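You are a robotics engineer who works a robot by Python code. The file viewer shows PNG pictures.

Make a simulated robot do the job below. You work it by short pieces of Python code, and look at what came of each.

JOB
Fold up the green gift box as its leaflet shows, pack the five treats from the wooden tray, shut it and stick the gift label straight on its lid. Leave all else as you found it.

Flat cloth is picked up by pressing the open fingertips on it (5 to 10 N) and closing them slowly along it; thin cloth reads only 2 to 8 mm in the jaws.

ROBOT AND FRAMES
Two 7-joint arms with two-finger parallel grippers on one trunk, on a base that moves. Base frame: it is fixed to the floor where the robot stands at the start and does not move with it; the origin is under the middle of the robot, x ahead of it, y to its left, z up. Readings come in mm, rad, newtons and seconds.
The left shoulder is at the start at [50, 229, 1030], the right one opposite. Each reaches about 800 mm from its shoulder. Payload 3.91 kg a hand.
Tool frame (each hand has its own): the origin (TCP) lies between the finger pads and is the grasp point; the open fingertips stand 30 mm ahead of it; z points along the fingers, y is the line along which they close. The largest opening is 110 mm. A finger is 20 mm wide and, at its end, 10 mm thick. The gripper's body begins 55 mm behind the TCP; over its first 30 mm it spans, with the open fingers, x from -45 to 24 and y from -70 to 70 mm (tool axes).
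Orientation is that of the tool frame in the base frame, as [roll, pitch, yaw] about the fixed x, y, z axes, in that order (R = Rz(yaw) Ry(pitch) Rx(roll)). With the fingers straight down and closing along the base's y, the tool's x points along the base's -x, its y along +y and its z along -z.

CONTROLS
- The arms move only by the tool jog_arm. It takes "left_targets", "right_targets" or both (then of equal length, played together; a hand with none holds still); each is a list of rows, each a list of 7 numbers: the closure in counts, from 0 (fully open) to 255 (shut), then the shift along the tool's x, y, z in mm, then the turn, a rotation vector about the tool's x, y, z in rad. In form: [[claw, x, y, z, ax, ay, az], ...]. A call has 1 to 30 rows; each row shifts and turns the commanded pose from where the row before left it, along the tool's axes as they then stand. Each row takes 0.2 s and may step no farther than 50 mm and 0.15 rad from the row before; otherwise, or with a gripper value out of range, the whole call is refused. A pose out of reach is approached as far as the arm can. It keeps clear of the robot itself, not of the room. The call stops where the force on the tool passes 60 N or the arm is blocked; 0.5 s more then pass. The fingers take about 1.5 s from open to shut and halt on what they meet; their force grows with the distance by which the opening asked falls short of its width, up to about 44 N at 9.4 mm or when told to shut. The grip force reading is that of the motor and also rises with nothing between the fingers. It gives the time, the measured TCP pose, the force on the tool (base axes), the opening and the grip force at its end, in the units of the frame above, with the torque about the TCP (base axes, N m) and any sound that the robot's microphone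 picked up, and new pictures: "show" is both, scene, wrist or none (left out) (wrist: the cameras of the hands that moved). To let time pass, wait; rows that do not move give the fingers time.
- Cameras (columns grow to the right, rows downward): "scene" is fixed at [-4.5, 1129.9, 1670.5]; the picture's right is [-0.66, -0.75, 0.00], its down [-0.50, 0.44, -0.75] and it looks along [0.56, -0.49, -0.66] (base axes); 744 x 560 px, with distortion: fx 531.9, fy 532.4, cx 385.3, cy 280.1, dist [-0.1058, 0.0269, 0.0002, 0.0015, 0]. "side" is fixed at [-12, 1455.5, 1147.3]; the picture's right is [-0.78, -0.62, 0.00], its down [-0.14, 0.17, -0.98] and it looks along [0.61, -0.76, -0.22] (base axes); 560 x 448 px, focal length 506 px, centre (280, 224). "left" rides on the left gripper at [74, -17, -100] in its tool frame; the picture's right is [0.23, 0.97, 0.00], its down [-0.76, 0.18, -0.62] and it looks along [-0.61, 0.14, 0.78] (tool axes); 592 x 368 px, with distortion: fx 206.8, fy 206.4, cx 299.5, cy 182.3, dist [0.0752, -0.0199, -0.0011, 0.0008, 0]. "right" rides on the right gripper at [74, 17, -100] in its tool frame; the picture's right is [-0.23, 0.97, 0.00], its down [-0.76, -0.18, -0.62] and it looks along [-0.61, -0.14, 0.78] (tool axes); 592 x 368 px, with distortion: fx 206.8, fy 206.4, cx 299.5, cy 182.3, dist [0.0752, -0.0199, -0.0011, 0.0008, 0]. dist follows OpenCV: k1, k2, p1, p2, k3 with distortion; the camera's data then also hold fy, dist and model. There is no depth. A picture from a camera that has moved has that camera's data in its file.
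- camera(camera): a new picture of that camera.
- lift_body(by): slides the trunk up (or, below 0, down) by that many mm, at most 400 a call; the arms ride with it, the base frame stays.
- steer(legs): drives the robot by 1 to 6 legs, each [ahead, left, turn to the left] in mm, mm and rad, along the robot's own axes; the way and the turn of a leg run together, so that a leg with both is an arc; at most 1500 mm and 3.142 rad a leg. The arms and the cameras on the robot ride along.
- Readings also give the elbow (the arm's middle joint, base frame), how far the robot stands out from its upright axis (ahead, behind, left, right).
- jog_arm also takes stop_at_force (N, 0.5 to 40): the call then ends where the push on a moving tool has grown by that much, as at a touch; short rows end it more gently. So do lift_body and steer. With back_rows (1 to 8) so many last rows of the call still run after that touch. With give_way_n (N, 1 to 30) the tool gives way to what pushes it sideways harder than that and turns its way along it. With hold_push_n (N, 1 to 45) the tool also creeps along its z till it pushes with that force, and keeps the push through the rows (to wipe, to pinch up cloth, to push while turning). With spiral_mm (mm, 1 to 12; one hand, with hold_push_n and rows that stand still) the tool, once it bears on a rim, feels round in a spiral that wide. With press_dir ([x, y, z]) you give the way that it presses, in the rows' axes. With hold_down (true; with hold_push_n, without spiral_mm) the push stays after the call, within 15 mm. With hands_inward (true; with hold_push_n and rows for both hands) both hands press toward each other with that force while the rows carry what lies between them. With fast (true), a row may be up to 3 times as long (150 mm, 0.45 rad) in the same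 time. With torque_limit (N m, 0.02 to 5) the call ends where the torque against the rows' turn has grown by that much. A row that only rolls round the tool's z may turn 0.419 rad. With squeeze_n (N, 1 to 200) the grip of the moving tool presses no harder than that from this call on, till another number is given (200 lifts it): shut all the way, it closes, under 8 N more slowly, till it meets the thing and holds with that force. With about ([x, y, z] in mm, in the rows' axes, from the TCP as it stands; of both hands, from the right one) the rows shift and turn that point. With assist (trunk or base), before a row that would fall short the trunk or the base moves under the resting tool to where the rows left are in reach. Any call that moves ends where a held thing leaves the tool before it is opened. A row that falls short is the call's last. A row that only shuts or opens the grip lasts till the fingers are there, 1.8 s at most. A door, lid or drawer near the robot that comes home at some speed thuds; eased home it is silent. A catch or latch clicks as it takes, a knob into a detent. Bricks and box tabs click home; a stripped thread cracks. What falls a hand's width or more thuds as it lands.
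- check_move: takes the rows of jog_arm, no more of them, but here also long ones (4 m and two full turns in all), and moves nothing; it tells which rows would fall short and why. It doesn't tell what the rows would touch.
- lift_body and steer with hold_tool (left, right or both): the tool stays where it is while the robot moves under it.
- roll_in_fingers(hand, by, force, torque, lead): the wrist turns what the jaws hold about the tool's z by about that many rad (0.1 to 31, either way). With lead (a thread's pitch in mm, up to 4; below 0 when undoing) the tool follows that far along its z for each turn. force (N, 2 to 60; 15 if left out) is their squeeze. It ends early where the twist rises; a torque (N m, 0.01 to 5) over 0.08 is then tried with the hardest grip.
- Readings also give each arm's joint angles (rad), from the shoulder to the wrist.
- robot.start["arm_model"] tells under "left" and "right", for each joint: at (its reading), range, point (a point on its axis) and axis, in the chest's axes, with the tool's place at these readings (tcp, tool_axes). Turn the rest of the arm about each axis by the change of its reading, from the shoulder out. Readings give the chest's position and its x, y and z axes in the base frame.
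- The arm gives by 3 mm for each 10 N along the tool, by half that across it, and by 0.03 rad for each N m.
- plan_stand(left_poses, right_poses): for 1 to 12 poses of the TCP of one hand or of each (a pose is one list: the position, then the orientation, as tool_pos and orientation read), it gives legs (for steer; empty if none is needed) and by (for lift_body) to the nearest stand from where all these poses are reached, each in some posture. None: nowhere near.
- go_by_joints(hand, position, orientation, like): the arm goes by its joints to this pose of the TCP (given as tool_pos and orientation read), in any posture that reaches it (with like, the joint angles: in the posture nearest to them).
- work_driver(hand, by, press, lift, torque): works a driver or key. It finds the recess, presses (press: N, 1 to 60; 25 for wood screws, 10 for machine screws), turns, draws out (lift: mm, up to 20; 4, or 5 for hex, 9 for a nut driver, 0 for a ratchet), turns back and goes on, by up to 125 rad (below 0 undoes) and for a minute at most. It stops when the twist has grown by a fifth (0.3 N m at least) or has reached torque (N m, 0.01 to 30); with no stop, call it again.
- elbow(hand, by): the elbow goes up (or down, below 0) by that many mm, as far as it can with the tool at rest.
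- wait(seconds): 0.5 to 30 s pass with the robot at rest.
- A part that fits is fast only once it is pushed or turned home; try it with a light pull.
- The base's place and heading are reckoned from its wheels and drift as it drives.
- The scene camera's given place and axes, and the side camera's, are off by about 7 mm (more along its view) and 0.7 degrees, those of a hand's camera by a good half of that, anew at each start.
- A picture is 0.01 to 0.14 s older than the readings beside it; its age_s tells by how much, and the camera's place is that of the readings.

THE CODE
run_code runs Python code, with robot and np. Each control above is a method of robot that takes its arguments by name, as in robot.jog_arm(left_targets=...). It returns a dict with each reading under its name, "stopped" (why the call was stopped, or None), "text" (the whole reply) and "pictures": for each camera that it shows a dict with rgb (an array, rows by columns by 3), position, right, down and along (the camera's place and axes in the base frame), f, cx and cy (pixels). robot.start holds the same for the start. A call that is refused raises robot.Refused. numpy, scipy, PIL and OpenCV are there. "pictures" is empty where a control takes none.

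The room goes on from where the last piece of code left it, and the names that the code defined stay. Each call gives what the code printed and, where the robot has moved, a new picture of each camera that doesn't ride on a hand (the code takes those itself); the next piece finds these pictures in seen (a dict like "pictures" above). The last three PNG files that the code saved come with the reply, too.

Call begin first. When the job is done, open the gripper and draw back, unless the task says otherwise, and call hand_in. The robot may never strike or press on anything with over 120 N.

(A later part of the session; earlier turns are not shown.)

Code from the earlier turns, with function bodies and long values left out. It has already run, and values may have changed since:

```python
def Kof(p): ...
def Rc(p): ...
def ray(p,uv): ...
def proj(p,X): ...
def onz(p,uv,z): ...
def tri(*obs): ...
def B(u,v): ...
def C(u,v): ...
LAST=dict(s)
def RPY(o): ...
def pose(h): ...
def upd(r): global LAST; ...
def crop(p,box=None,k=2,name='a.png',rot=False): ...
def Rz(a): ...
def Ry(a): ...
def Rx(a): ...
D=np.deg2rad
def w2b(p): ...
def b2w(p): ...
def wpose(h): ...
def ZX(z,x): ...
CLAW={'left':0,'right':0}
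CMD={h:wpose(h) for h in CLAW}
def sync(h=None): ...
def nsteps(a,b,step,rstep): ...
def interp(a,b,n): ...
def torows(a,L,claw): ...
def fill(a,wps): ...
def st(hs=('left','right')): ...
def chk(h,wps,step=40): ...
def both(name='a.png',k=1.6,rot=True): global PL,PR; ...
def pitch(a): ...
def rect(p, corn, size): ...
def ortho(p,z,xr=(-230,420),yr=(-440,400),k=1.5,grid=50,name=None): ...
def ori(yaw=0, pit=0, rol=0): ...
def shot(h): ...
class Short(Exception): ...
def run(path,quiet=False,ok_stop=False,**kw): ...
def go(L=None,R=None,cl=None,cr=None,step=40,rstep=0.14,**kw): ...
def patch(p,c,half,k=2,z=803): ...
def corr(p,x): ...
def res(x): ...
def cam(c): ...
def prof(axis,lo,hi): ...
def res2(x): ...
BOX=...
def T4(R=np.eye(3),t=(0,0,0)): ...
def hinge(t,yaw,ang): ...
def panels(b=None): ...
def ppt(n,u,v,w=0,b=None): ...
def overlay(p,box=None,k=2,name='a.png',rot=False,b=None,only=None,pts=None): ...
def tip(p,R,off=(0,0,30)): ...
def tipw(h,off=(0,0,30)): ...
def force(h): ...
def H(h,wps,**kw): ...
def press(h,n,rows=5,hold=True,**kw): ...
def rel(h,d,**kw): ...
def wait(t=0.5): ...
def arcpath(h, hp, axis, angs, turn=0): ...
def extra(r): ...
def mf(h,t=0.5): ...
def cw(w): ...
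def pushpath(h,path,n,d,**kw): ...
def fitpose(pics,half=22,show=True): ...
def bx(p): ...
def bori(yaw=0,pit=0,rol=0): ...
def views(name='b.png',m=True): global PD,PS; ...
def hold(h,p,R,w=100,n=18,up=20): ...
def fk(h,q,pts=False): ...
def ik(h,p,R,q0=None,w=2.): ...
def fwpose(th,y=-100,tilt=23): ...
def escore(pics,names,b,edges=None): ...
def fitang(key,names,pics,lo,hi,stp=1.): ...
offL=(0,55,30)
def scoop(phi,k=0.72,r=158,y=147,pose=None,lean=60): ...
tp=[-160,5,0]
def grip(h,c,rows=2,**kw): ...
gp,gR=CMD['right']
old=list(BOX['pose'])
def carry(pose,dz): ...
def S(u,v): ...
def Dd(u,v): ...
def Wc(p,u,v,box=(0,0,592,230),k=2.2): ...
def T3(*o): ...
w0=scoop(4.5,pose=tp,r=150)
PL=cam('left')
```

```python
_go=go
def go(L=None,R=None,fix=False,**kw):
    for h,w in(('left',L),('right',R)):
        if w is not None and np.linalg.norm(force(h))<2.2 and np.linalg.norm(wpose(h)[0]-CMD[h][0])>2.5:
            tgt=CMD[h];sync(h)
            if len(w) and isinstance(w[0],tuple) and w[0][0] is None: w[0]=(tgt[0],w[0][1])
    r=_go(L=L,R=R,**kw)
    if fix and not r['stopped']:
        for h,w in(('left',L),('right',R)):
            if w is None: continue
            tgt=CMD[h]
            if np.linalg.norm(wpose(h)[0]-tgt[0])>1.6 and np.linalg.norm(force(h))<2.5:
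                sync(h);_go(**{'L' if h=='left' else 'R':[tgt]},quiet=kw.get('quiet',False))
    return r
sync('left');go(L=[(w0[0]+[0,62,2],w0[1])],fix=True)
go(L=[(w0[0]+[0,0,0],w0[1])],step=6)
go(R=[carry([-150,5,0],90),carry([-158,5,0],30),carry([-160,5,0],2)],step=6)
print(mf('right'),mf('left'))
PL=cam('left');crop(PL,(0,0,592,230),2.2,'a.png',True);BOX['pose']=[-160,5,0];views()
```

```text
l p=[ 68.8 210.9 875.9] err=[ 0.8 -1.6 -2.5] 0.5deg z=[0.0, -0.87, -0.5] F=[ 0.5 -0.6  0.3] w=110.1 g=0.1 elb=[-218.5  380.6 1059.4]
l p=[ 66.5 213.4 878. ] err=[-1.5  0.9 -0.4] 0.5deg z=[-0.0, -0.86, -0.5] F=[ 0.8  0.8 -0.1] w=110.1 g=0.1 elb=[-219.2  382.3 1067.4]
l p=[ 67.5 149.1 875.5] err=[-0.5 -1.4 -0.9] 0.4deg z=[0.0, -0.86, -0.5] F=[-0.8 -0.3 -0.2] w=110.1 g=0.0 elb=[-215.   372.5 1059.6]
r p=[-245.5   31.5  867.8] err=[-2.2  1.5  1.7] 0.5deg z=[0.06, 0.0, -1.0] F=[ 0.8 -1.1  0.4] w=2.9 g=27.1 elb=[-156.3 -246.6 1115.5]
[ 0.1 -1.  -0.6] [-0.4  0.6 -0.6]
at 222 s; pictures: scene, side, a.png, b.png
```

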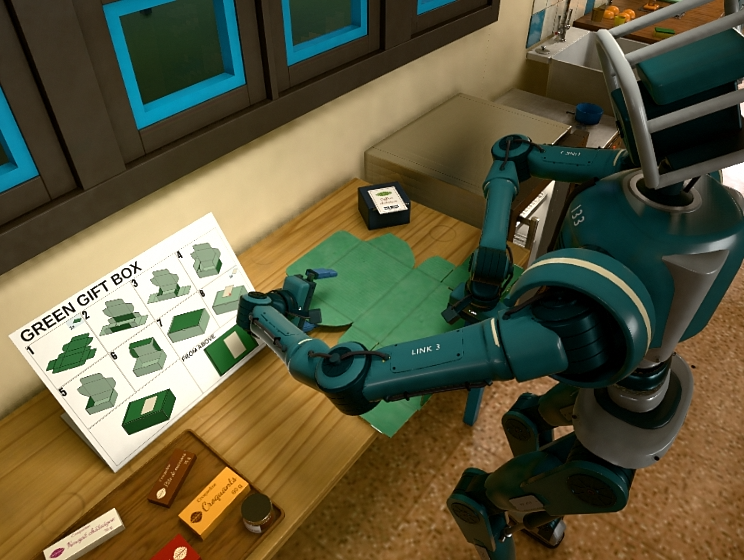

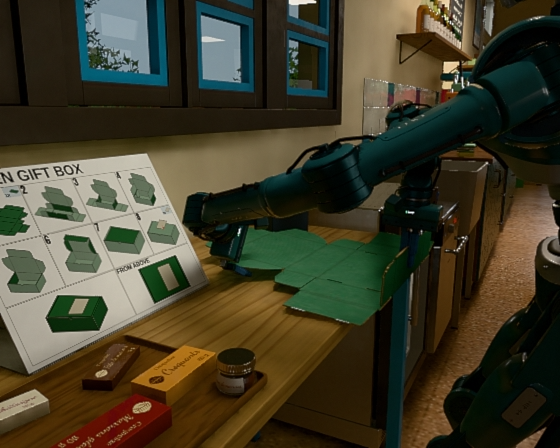

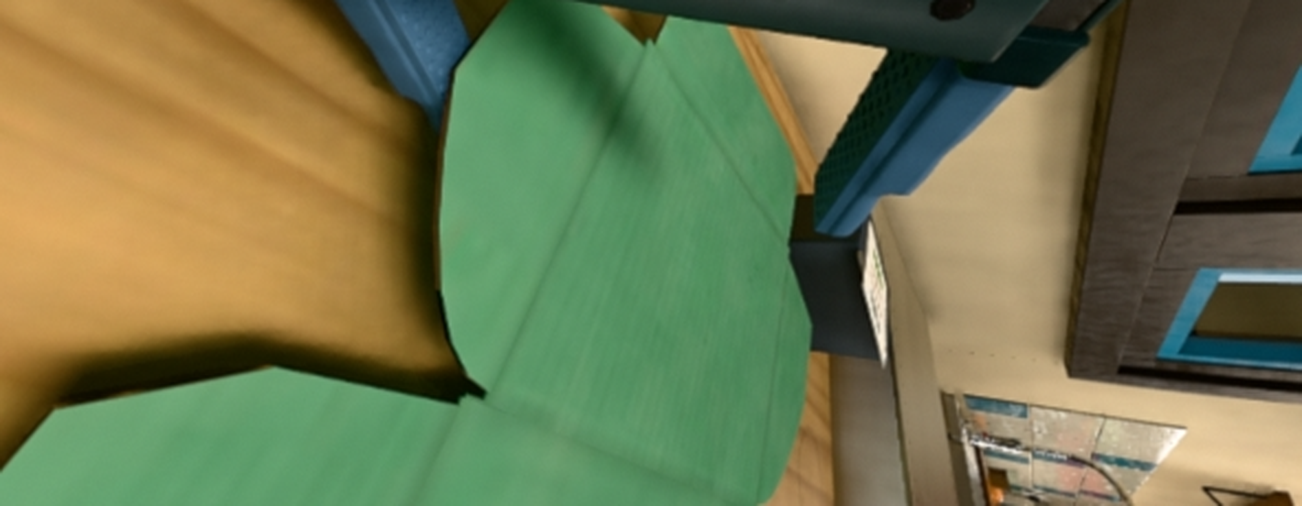

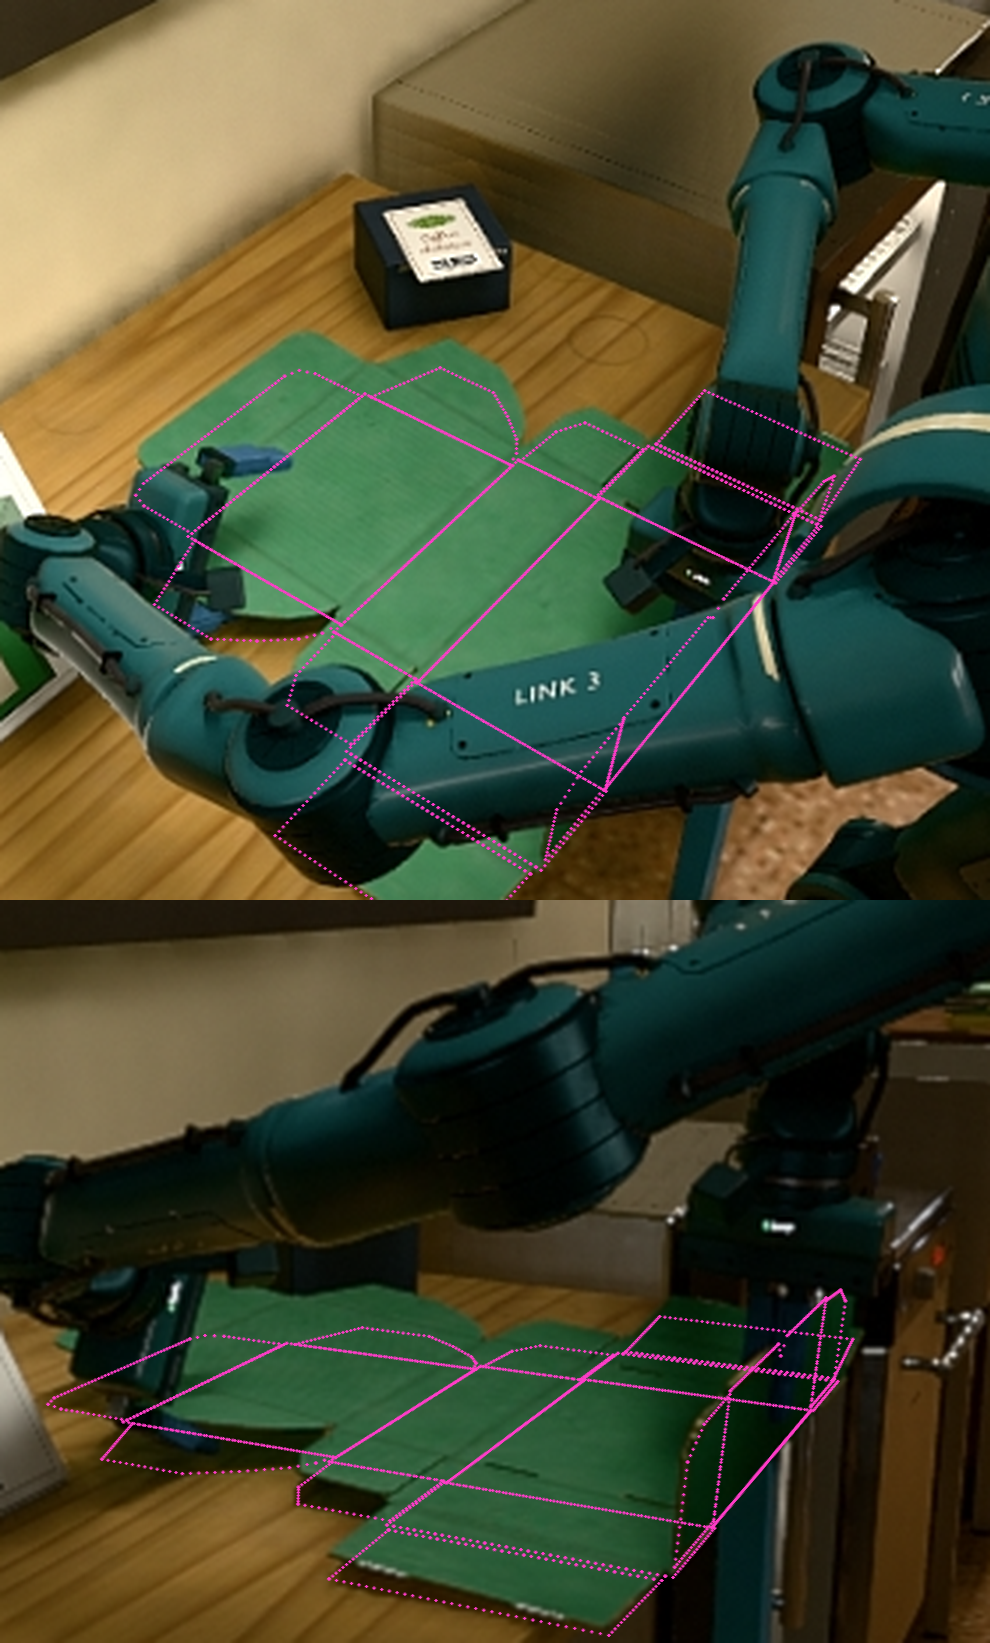

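```python
rel('right',[0,0,-4],step=2,quiet=True)
grip('right',cw(40),3,squeeze_n=200)
rel('right',[0,0,70],step=15,quiet=True)
Rh=ori(0,12)
go(R=[tip([-150,-20,930],ori(-45,0)),tip([-140,-45,890],Rh)],cr=cw(100),quiet=True)
go(R=[tip([-138,-45,808],Rh)],step=8,fix=True)
press('right',25,press_dir=[float(v) for v in Rh.T@[0,0,-1]])
PL=cam('left');PR=cam('right');fitpose([PR]);BOX['Bk']=10;views();overlay(PR,(0,0,592,230),2.2,'a.png',True);print(mf('left'))
```

```text
r p=[-241.9   29.1  861.6] err=[ 1.4 -0.9 -0.5] 0.3deg z=[0.05, -0.0, -1.0] F=[-0.9  0.1  0.7] w=40.7 g=0.0 elb=[-157.7 -252.1 1118.1]
r p=[-144.   -43.9  836.9] err=[ 0.2  1.1 -0.4] 0.4deg z=[0.21, -0.0, -0.98] F=[ 1.9 -0.3  2. ] w=100.0 g=0.3 elb=[-164.7 -319.4 1136.2]
r p=[-144.6  -42.8  834.3] err=[0. 0. 0.] 0.0deg z=[0.21, -0.0, -0.98] F=[-0.1 -3.8 24.4] w=100.0 g=0.1 elb=[-165.9 -319.9 1135.4]
box pose [-160.33, 1.55, -0.26] n 2 res 1.7
[ 1.1  0.7 -0.9]
at 233 s; pictures: scene, side, b.png, a.png
```

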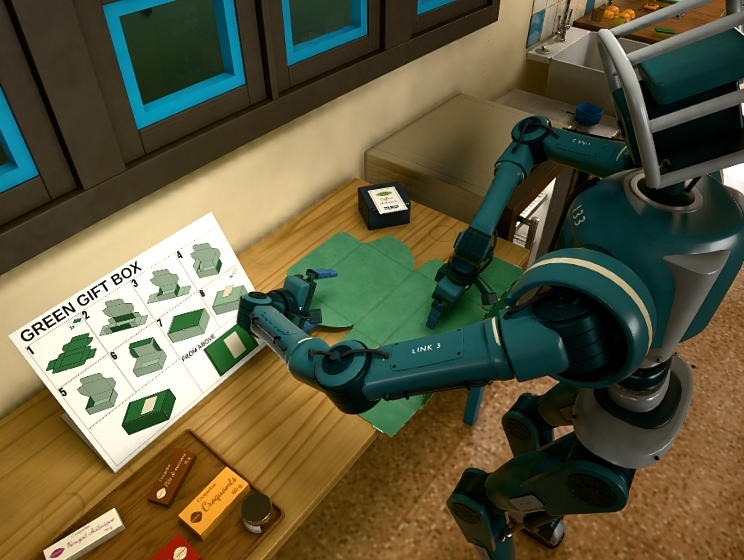

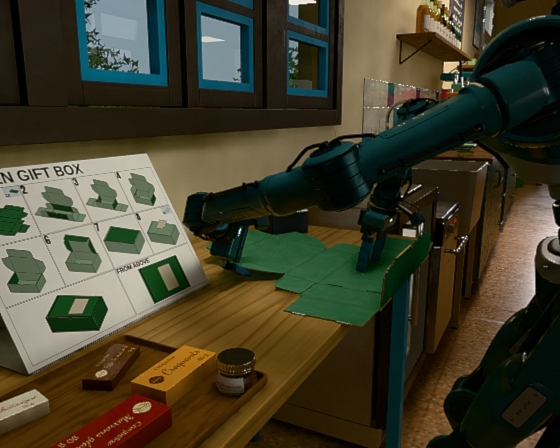

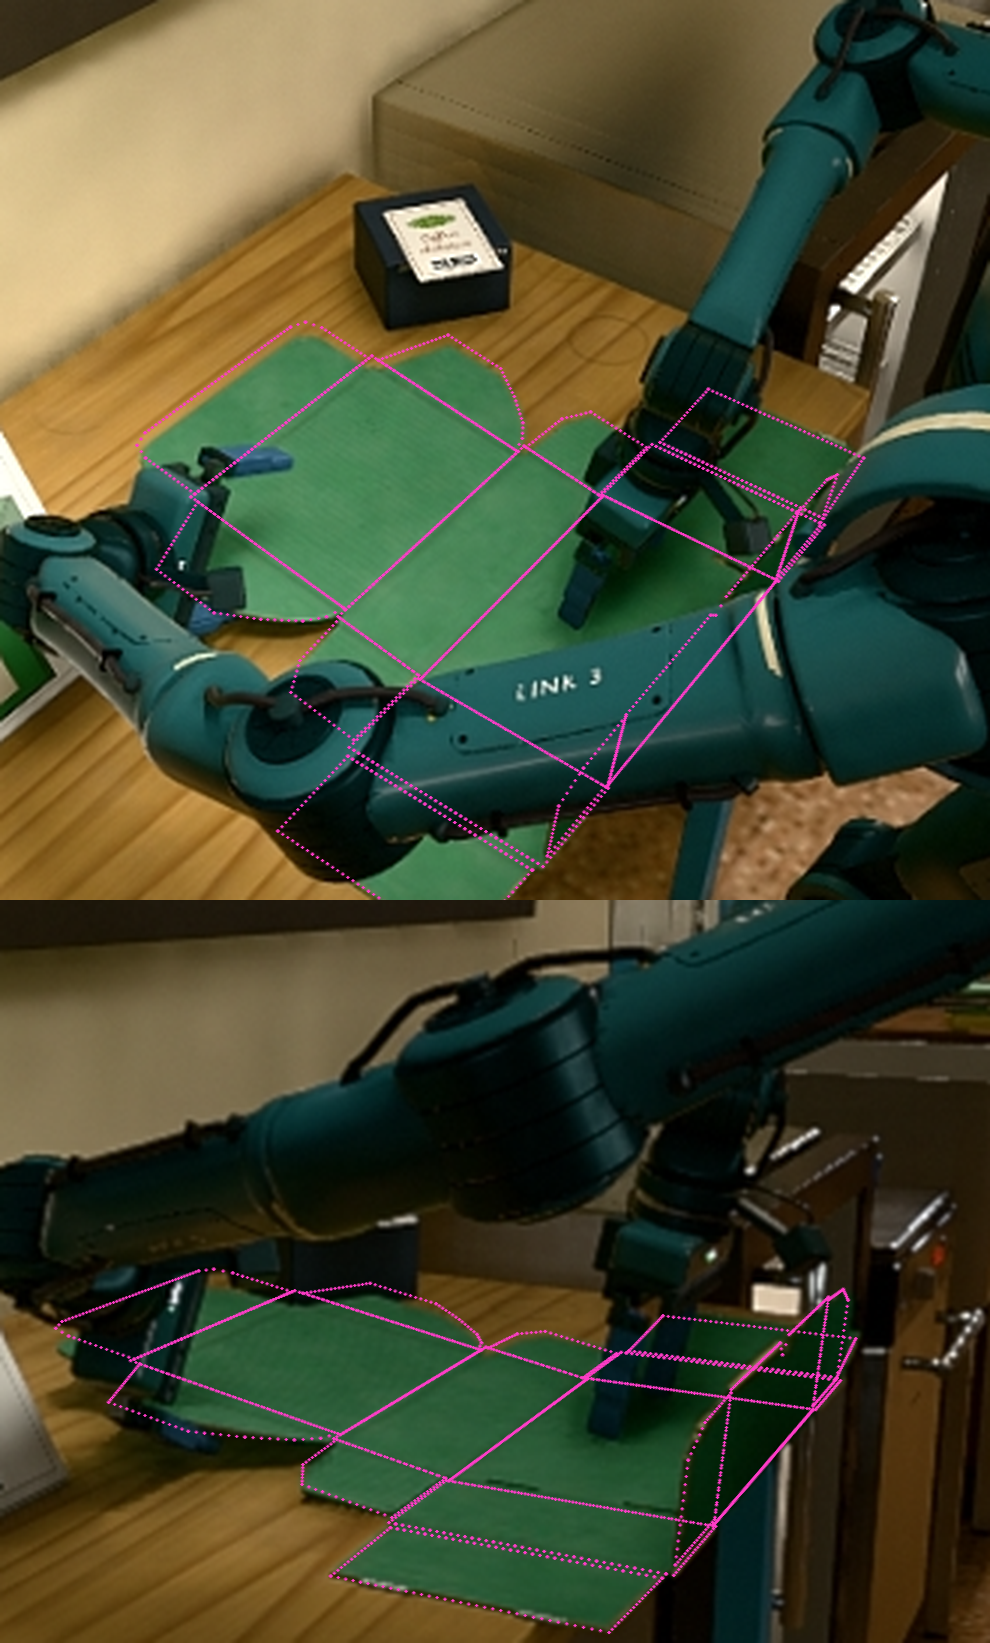

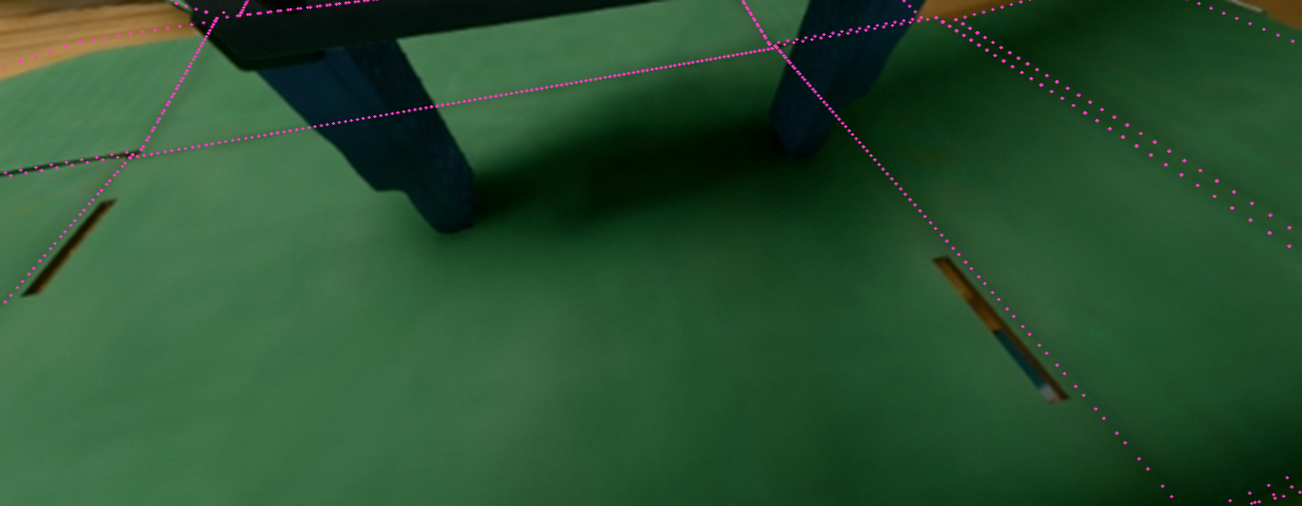

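```python
for a0,a1 in((5,20),(20,35),(35,50)):
    run({'left':[scoop(a,r=150,y=146) for a in np.linspace(a0,a1,8)]},quiet=True);print(a1,mf('left'),wpose('left')[0]-CMD['left'][0],force('right'))
BOX['Bk']=45;BOX['lid']=14;BOX['dL']=25
PL=cam('left');overlay(PL,(0,0,592,230),2.2,'a.png',True);views()
```

```text
20 [ 0.7 -0.3 -1.8] [-1.8  1.4  0.5] [ 0.2 -3.1 25.9]
35 [ 1.1  0.3 -2.3] [-2.9  0.3  0.8] [-0.4 -3.8 25.6]
50 [ 2.1  0.6 -1.5] [-0.3  1.1 -0.2] [ 0.9 -2.9 23.2]
at 241 s; pictures: scene, side, a.png, b.png
```

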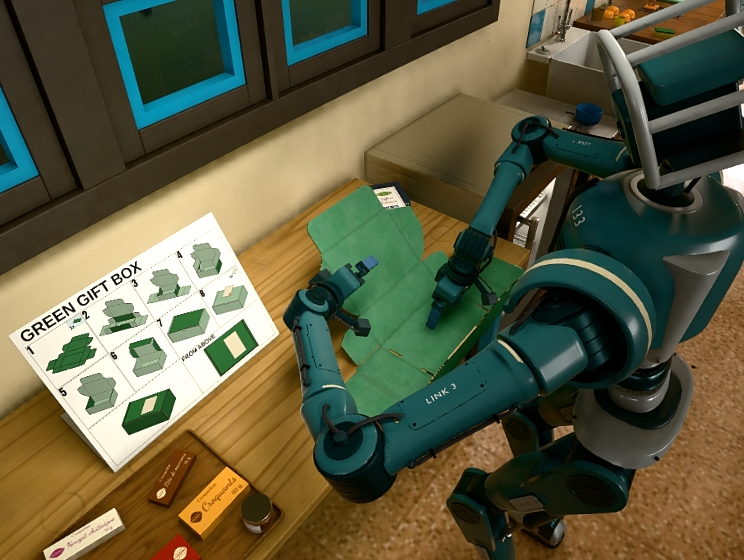

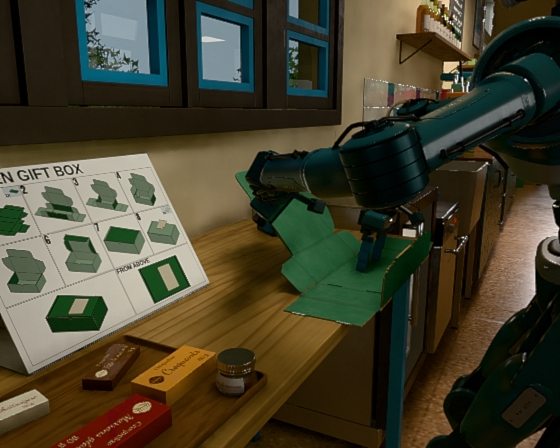

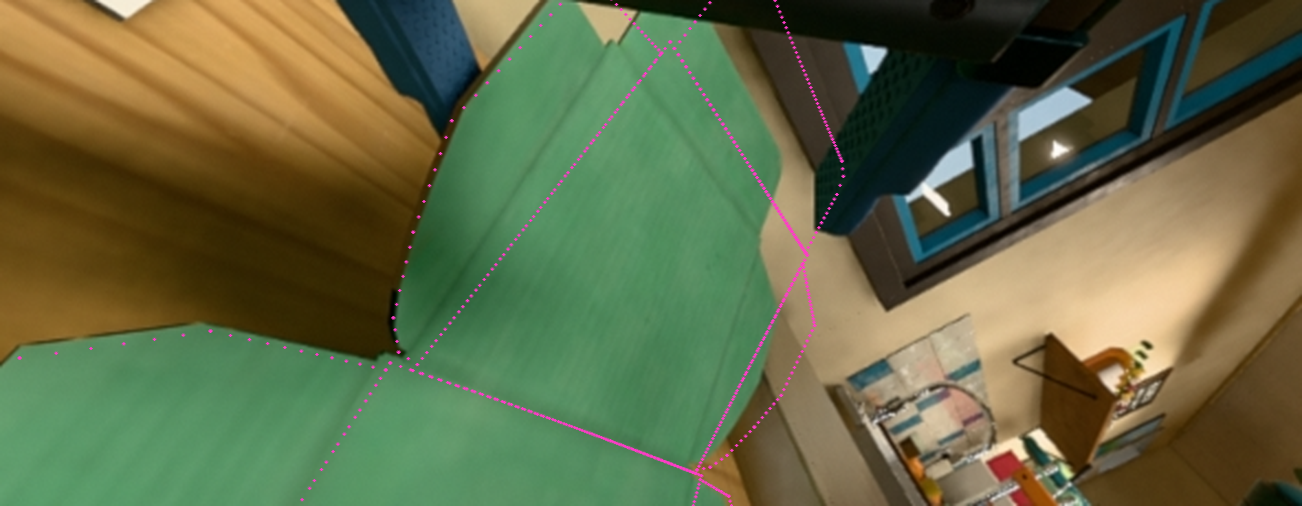

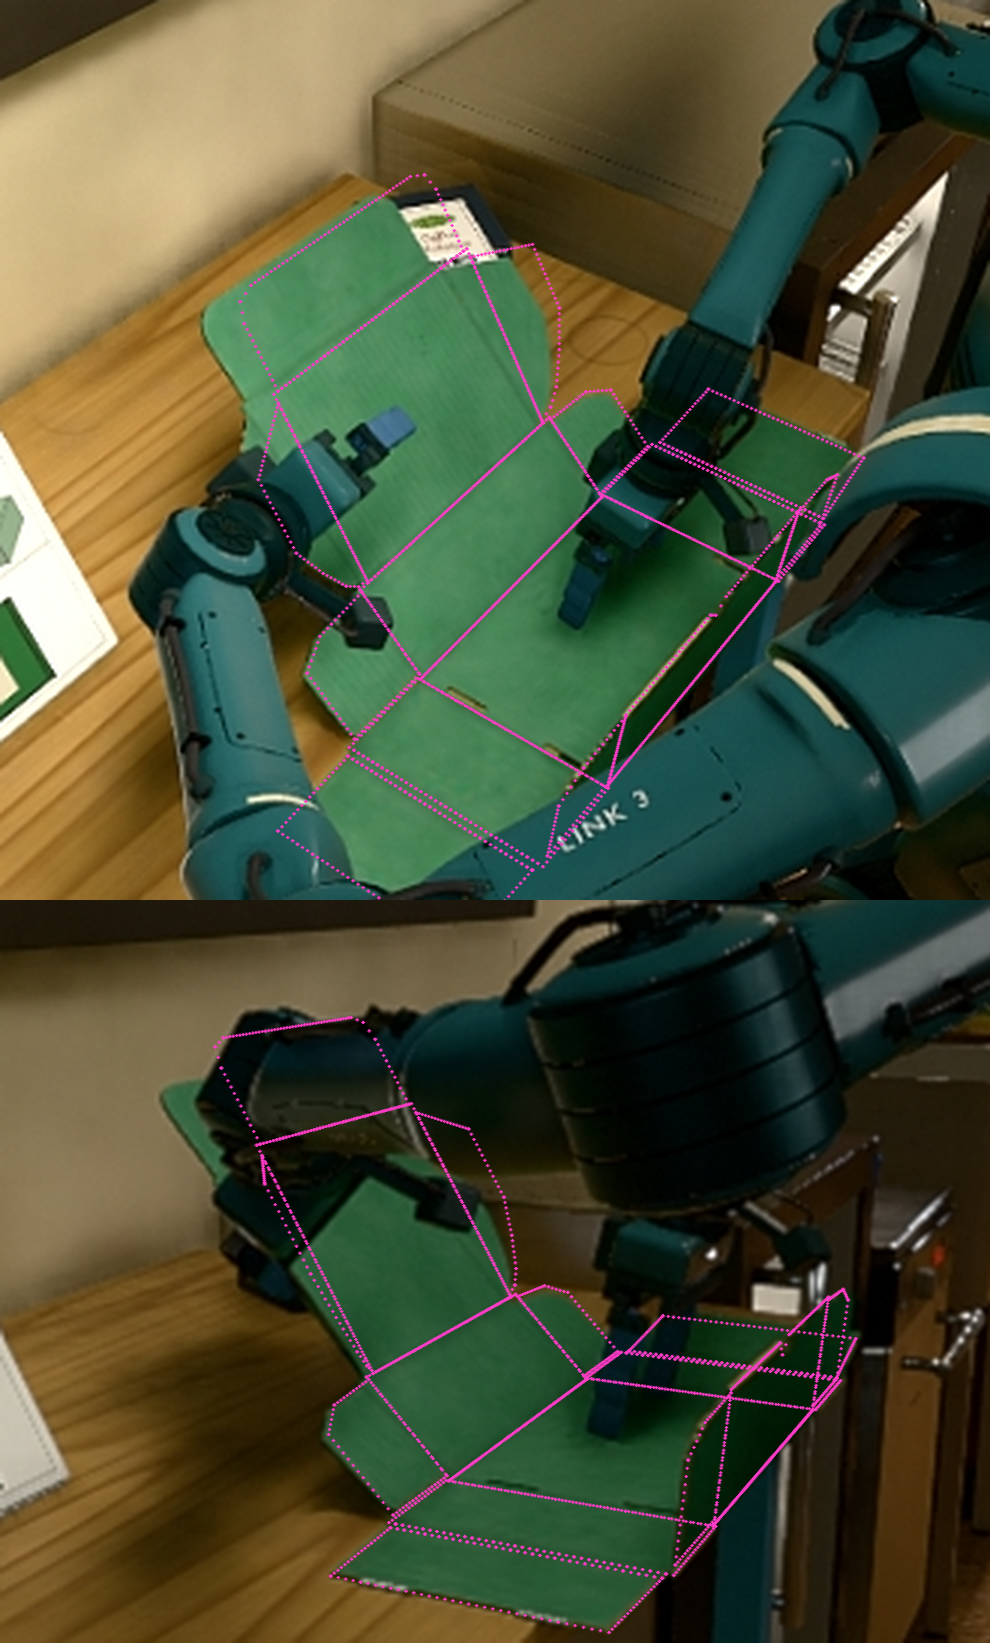

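```python
for a0,a1,y0,y1 in((50,65,146,139),(65,80,139,134),(80,96,134,132)):
    run({'left':[scoop(a,r=150,y=y) for a,y in zip(np.linspace(a0,a1,8),np.linspace(y0,y1,8))]},quiet=True);print(a1,mf('left'),wpose('left')[0]-CMD['left'][0],force('right'))
BOX['Bk']=88;BOX['lid']=8;BOX['dL']=35
PL=cam('left');overlay(PL,(0,0,592,230),2.2,'a.png',True);views()
```

```text
65 [ 1.9  1.6 -1.4] [-0.5  0.4  0.3] [ 1.  -2.9 23.5]
80 [ 1.9  1.7 -1.8] [-1.4  1.1  0.4] [-0.6 -3.6 24.5]
96 [1.5 1.8 0.2] [-1.6  1.6  1.1] [ 0.5 -3.  23.8]
at 248 s; pictures: scene, side, a.png, b.png
```

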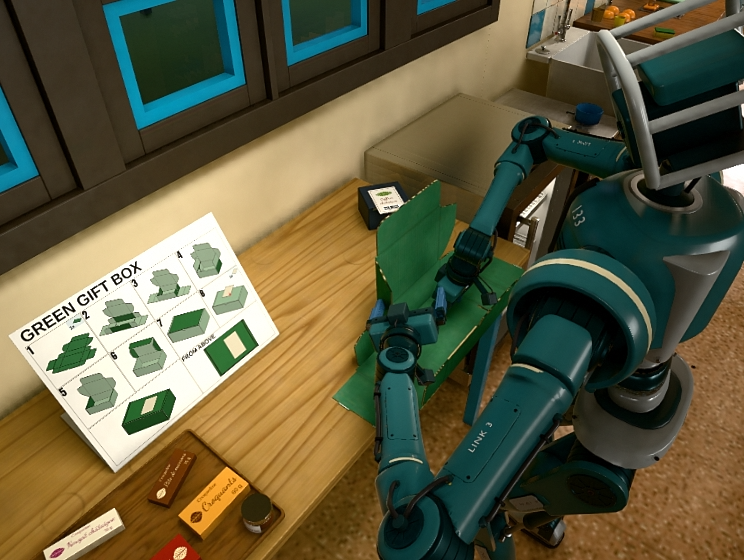

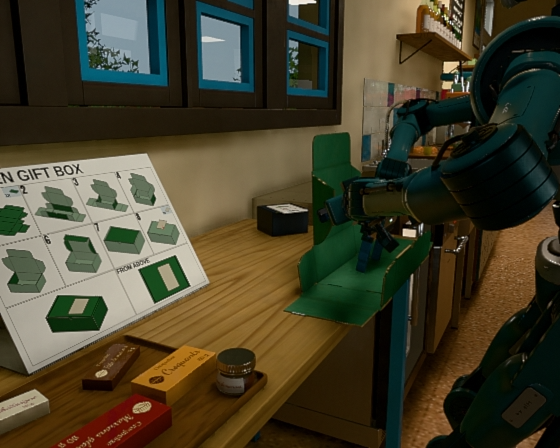

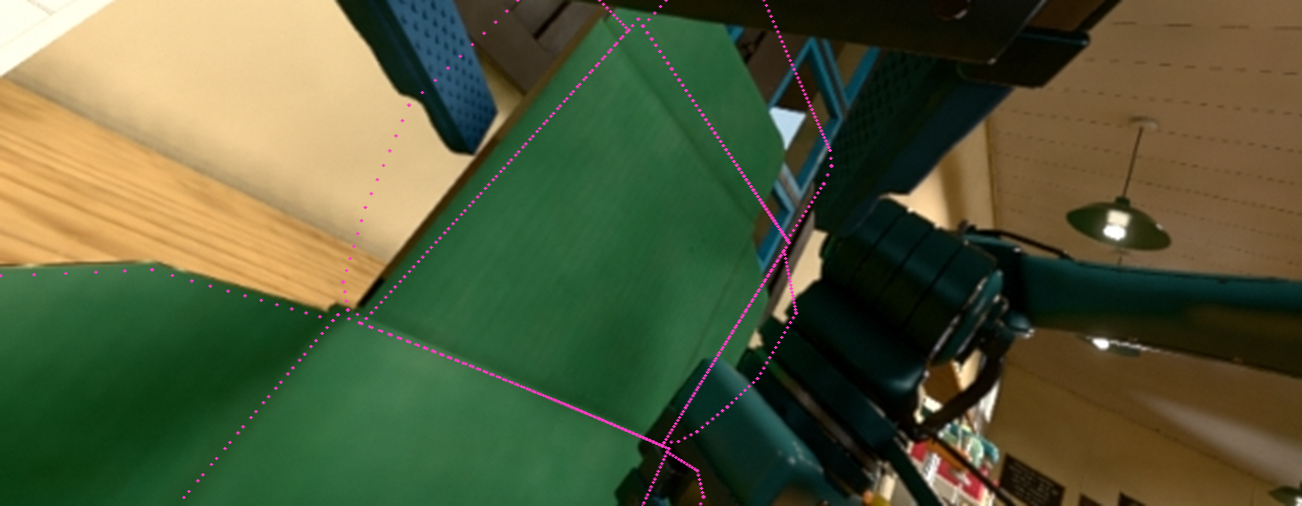

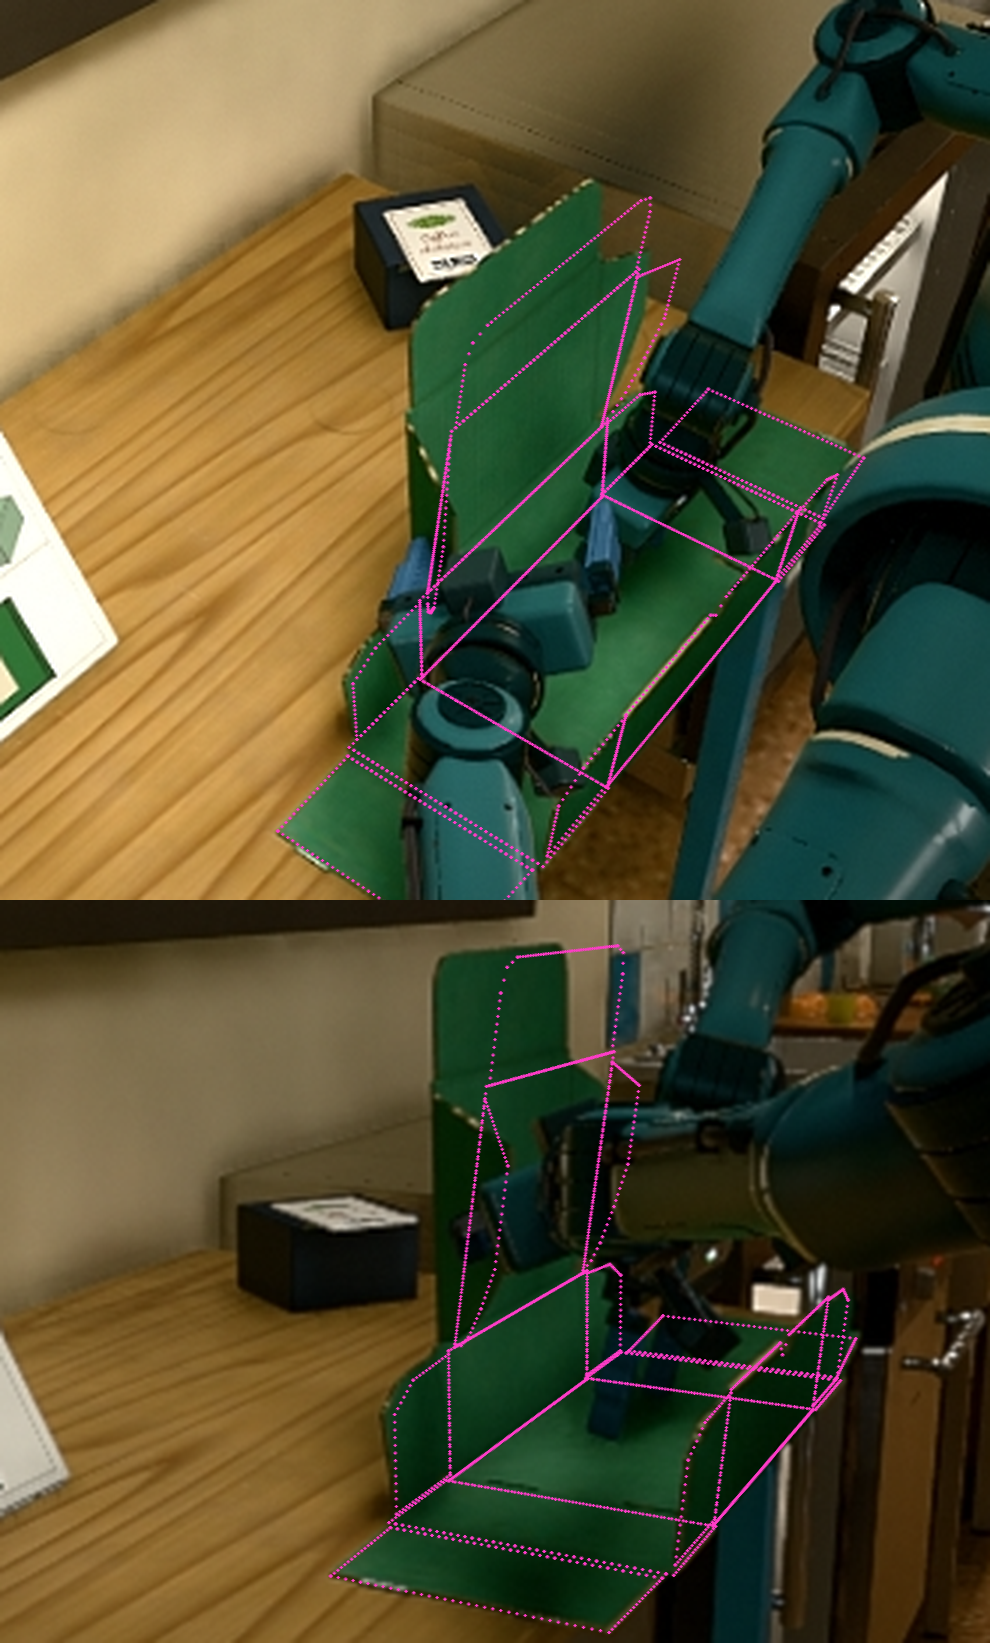

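```python
run({'left':[scoop(a,r=150,y=y) for a,y in zip(np.linspace(96,42,18),np.linspace(132,150,18))]},quiet=True);print(mf('left'))
rel('left',[0,70,10],step=15);rel('left',[-40,40,60],quiet=True)
p0,Rr=CMD['right'];pushpath('right',[(p0+[80*f,0,0],Rr) for f in np.linspace(1/28,1,28)],22,[0,0,-1])
BOX['pose'][0]+=65;PR=cam('right');fitpose([PR]);BOX['Bk']=45;BOX['lid']=-2;BOX['dL']=30
PL=cam('left');overlay(PL,(0,0,592,230),2.2,'a.png',True);views()
```

```text
[ 0.4  0.4 -0. ]
l p=[  1.6 219.9 968. ] err=[-0.6  0.6 -0.4] 0.5deg z=[0.22, -0.87, -0.45] F=[ 0.6 -0.4  0.9] w=110.1 g=0.2 elb=[-320.   489.3 1092.2]
r p=[-68.8 -42.5 834.5] err=[0. 0. 0.] 0.0deg z=[0.2, -0.0, -0.98] F=[-9.2 -1.1 22.8] w=99.7 g=0.0 elb=[-159.5 -310.  1139.4]
slots found 1
at 262 s; pictures: scene, side, a.png, b.png
```

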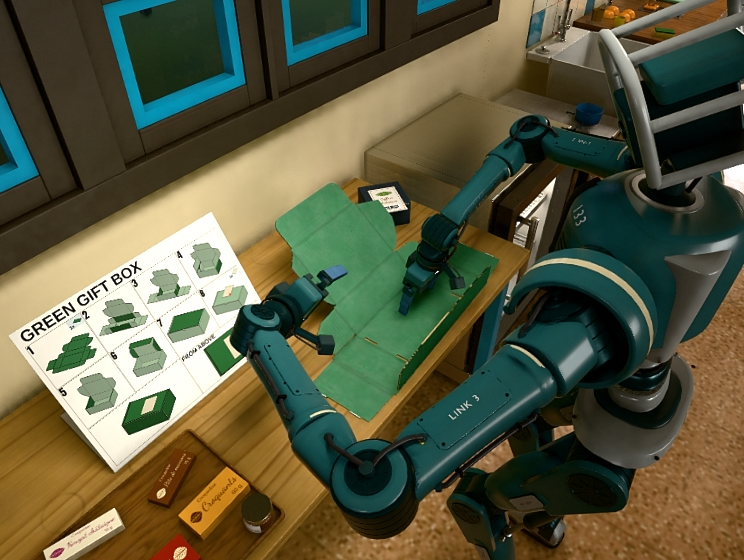

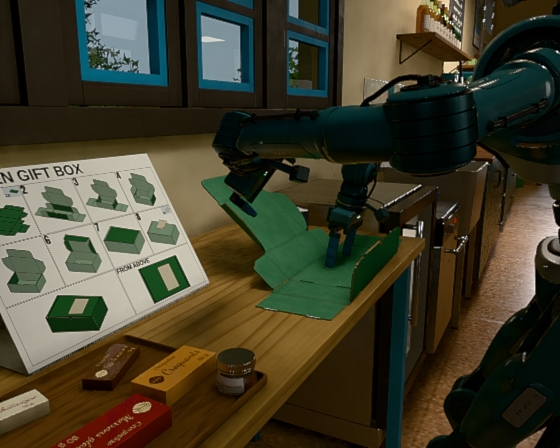

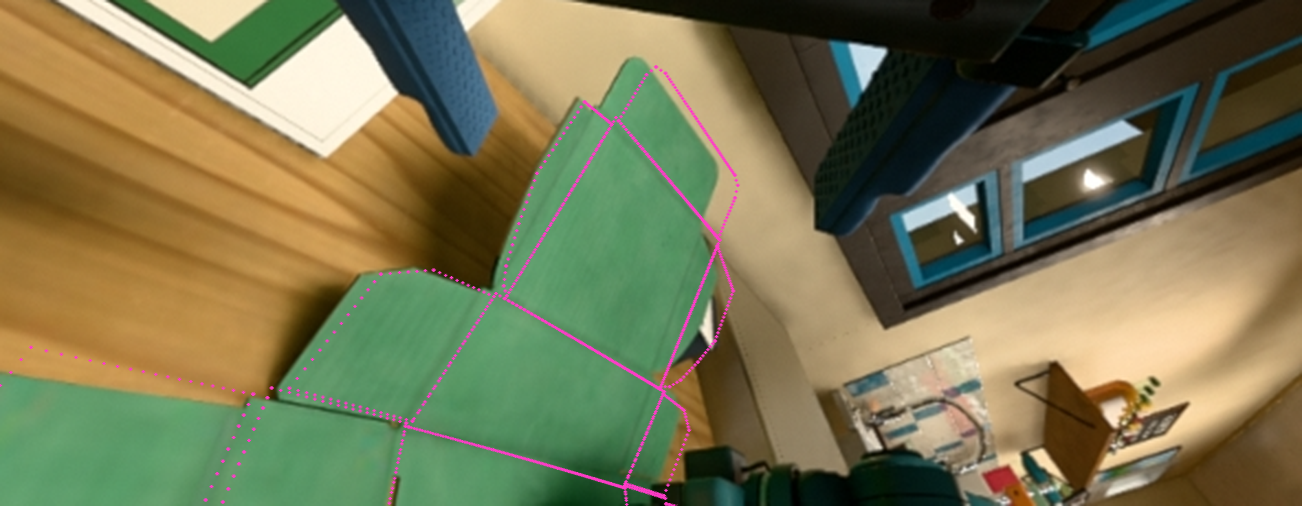

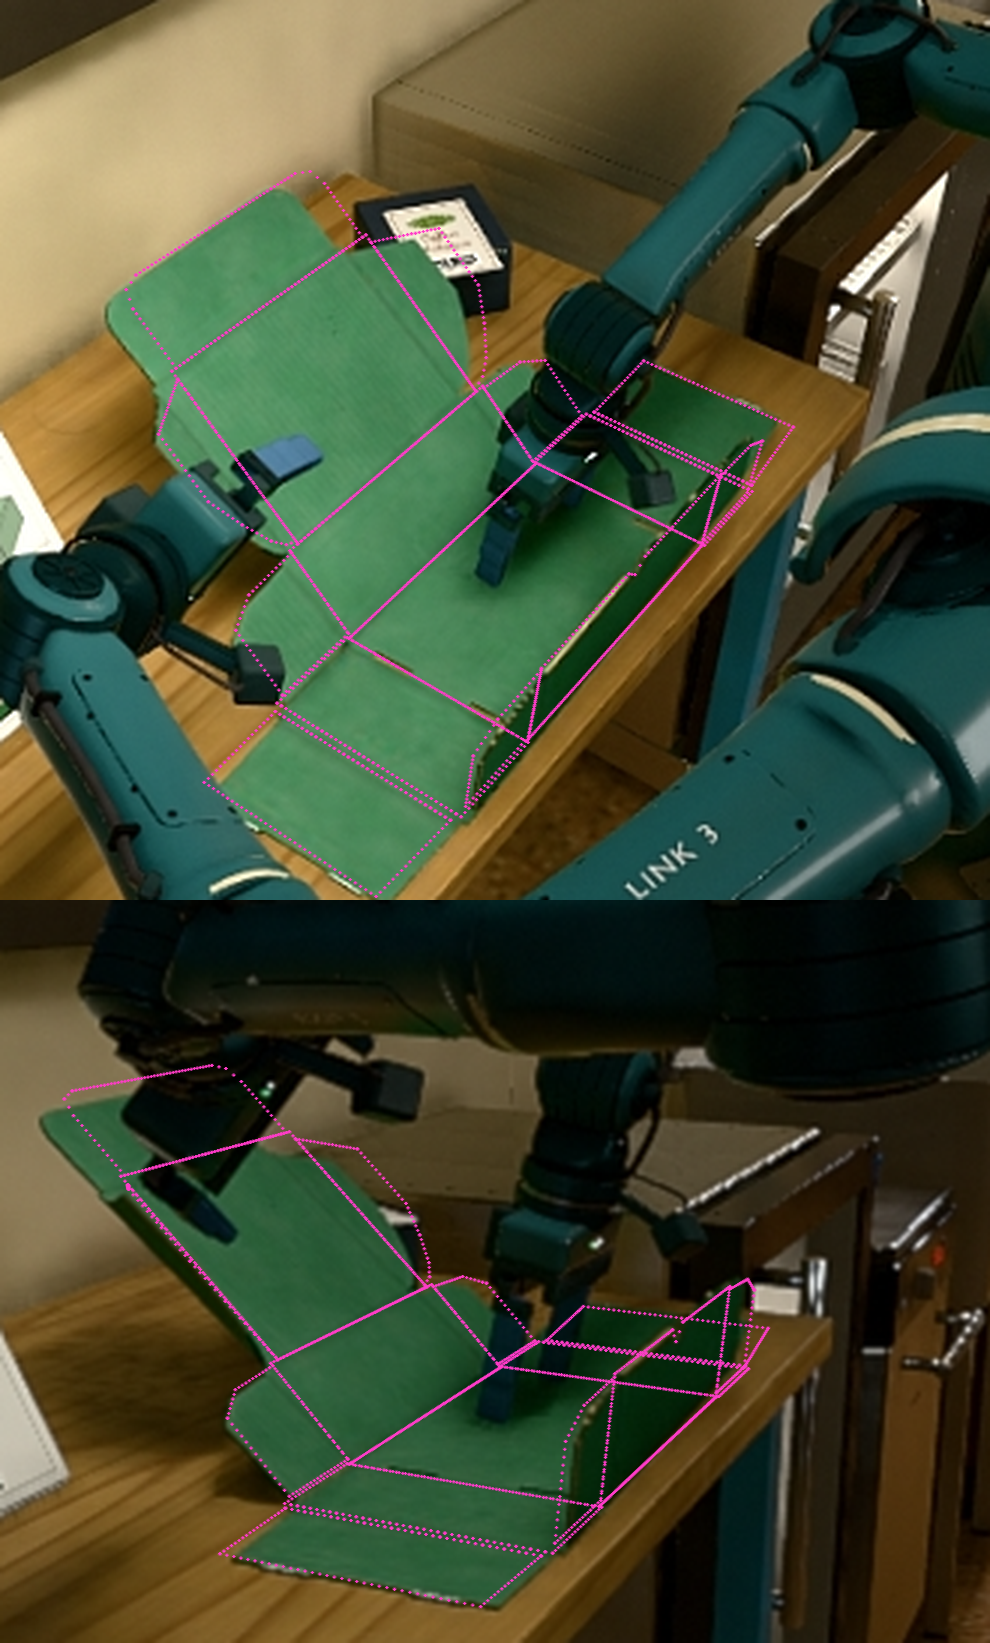

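```python
rel('right',[0,0,60],quiet=True);go(R=[tip([-125,-30,895],ori(0,5))],quiet=True)
PR=cam('right');BOX['pose']=[-93,0,2.5];fitpose([PR,PL])
views(m=False);fitang('F',['F','eFL','eFR'],[PS,PD,PR],76,95);fitang('Bk',['eBL','lid','tuck','dR'],[PS,PD,PL],35,50)
Rh=bori(0,12);c=bx([-34,-30,0])
go(R=[tip([c[0],c[1],840],Rh),tip([c[0],c[1],809],Rh)],step=10,fix=True,quiet=True)
press('right',28,press_dir=[float(v) for v in Rh.T@[0,0,-1]])
sc2=lambda a,y=98:scoop(a,k=.5,r=130,y=y,lean=83)
wps=[sc2(38,215),sc2(33,205),sc2(33)]+[sc2(a) for a in(50,70,90,105,120)]
chk('left',wps);q=None
for w in wps:
    q,er=ik('left',*w,q);Pj=fk('left',q,True)[2];print(np.round(q,2).tolist(),round(er,1),Pj[3],Pj[5])
views()
```

```text
box pose [-92.25, 5.24, 1.96] n 4 res 1.1
F 84.0 score 0.328 median 0.257
Bk 42.0 score 0.287 median 0.177
r p=[-131.3  -24.9  833.9] err=[0. 0. 0.] 0.0deg z=[0.21, 0.01, -0.98] F=[-3.5 -6.3 28.8] w=100.1 g=0.6 elb=[-162.7 -302.5 1136.5]
left every row is in reach
[0.97, 0.61, -0.96, 0.56, 2.56, -1.59, -0.58] 0.1 [-230.6  384.4 1052.2] [ 50.7 437.  960.2]
[1.02, 0.52, -0.98, 0.39, 2.54, -1.64, -0.58] 0.0 [-212.6  359.1 1055.7] [ 61.2 427.4 951.8]
[0.94, 0.5, -0.99, 0.75, 2.53, -1.31, -0.47] 0.0 [-222.6  352.9 1033.7] [ 64.9 320.4 951.8]
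[0.84, 0.66, -0.95, 1.12, 2.53, -1.15, -0.5] 0.0 [-257.5  397.7 1029. ] [ 28.  319.2 976.8]
[0.7, 0.81, -0.88, 1.44, 2.52, -1.01, -0.6] 0.0 [-298.5  434.3 1027.5] [-23.7 317.4 992.8]
[0.53, 0.92, -0.8, 1.68, 2.53, -0.89, -0.78] 0.0 [-340.9  459.8 1026.8] [-79.4 315.5 992. ]
[0.38, 0.98, -0.74, 1.81, 2.54, -0.83, -0.96] 0.0 [-372.4  471.7 1025.2] [-120.4  314.1  979.9]
[0.21, 1.0, -0.67, 1.89, 2.55, -0.79, -1.18] 0.0 [-402.3  476.8 1020.4] [-158.   312.8  958.4]
at 267 s; pictures: scene, side, b.png
```

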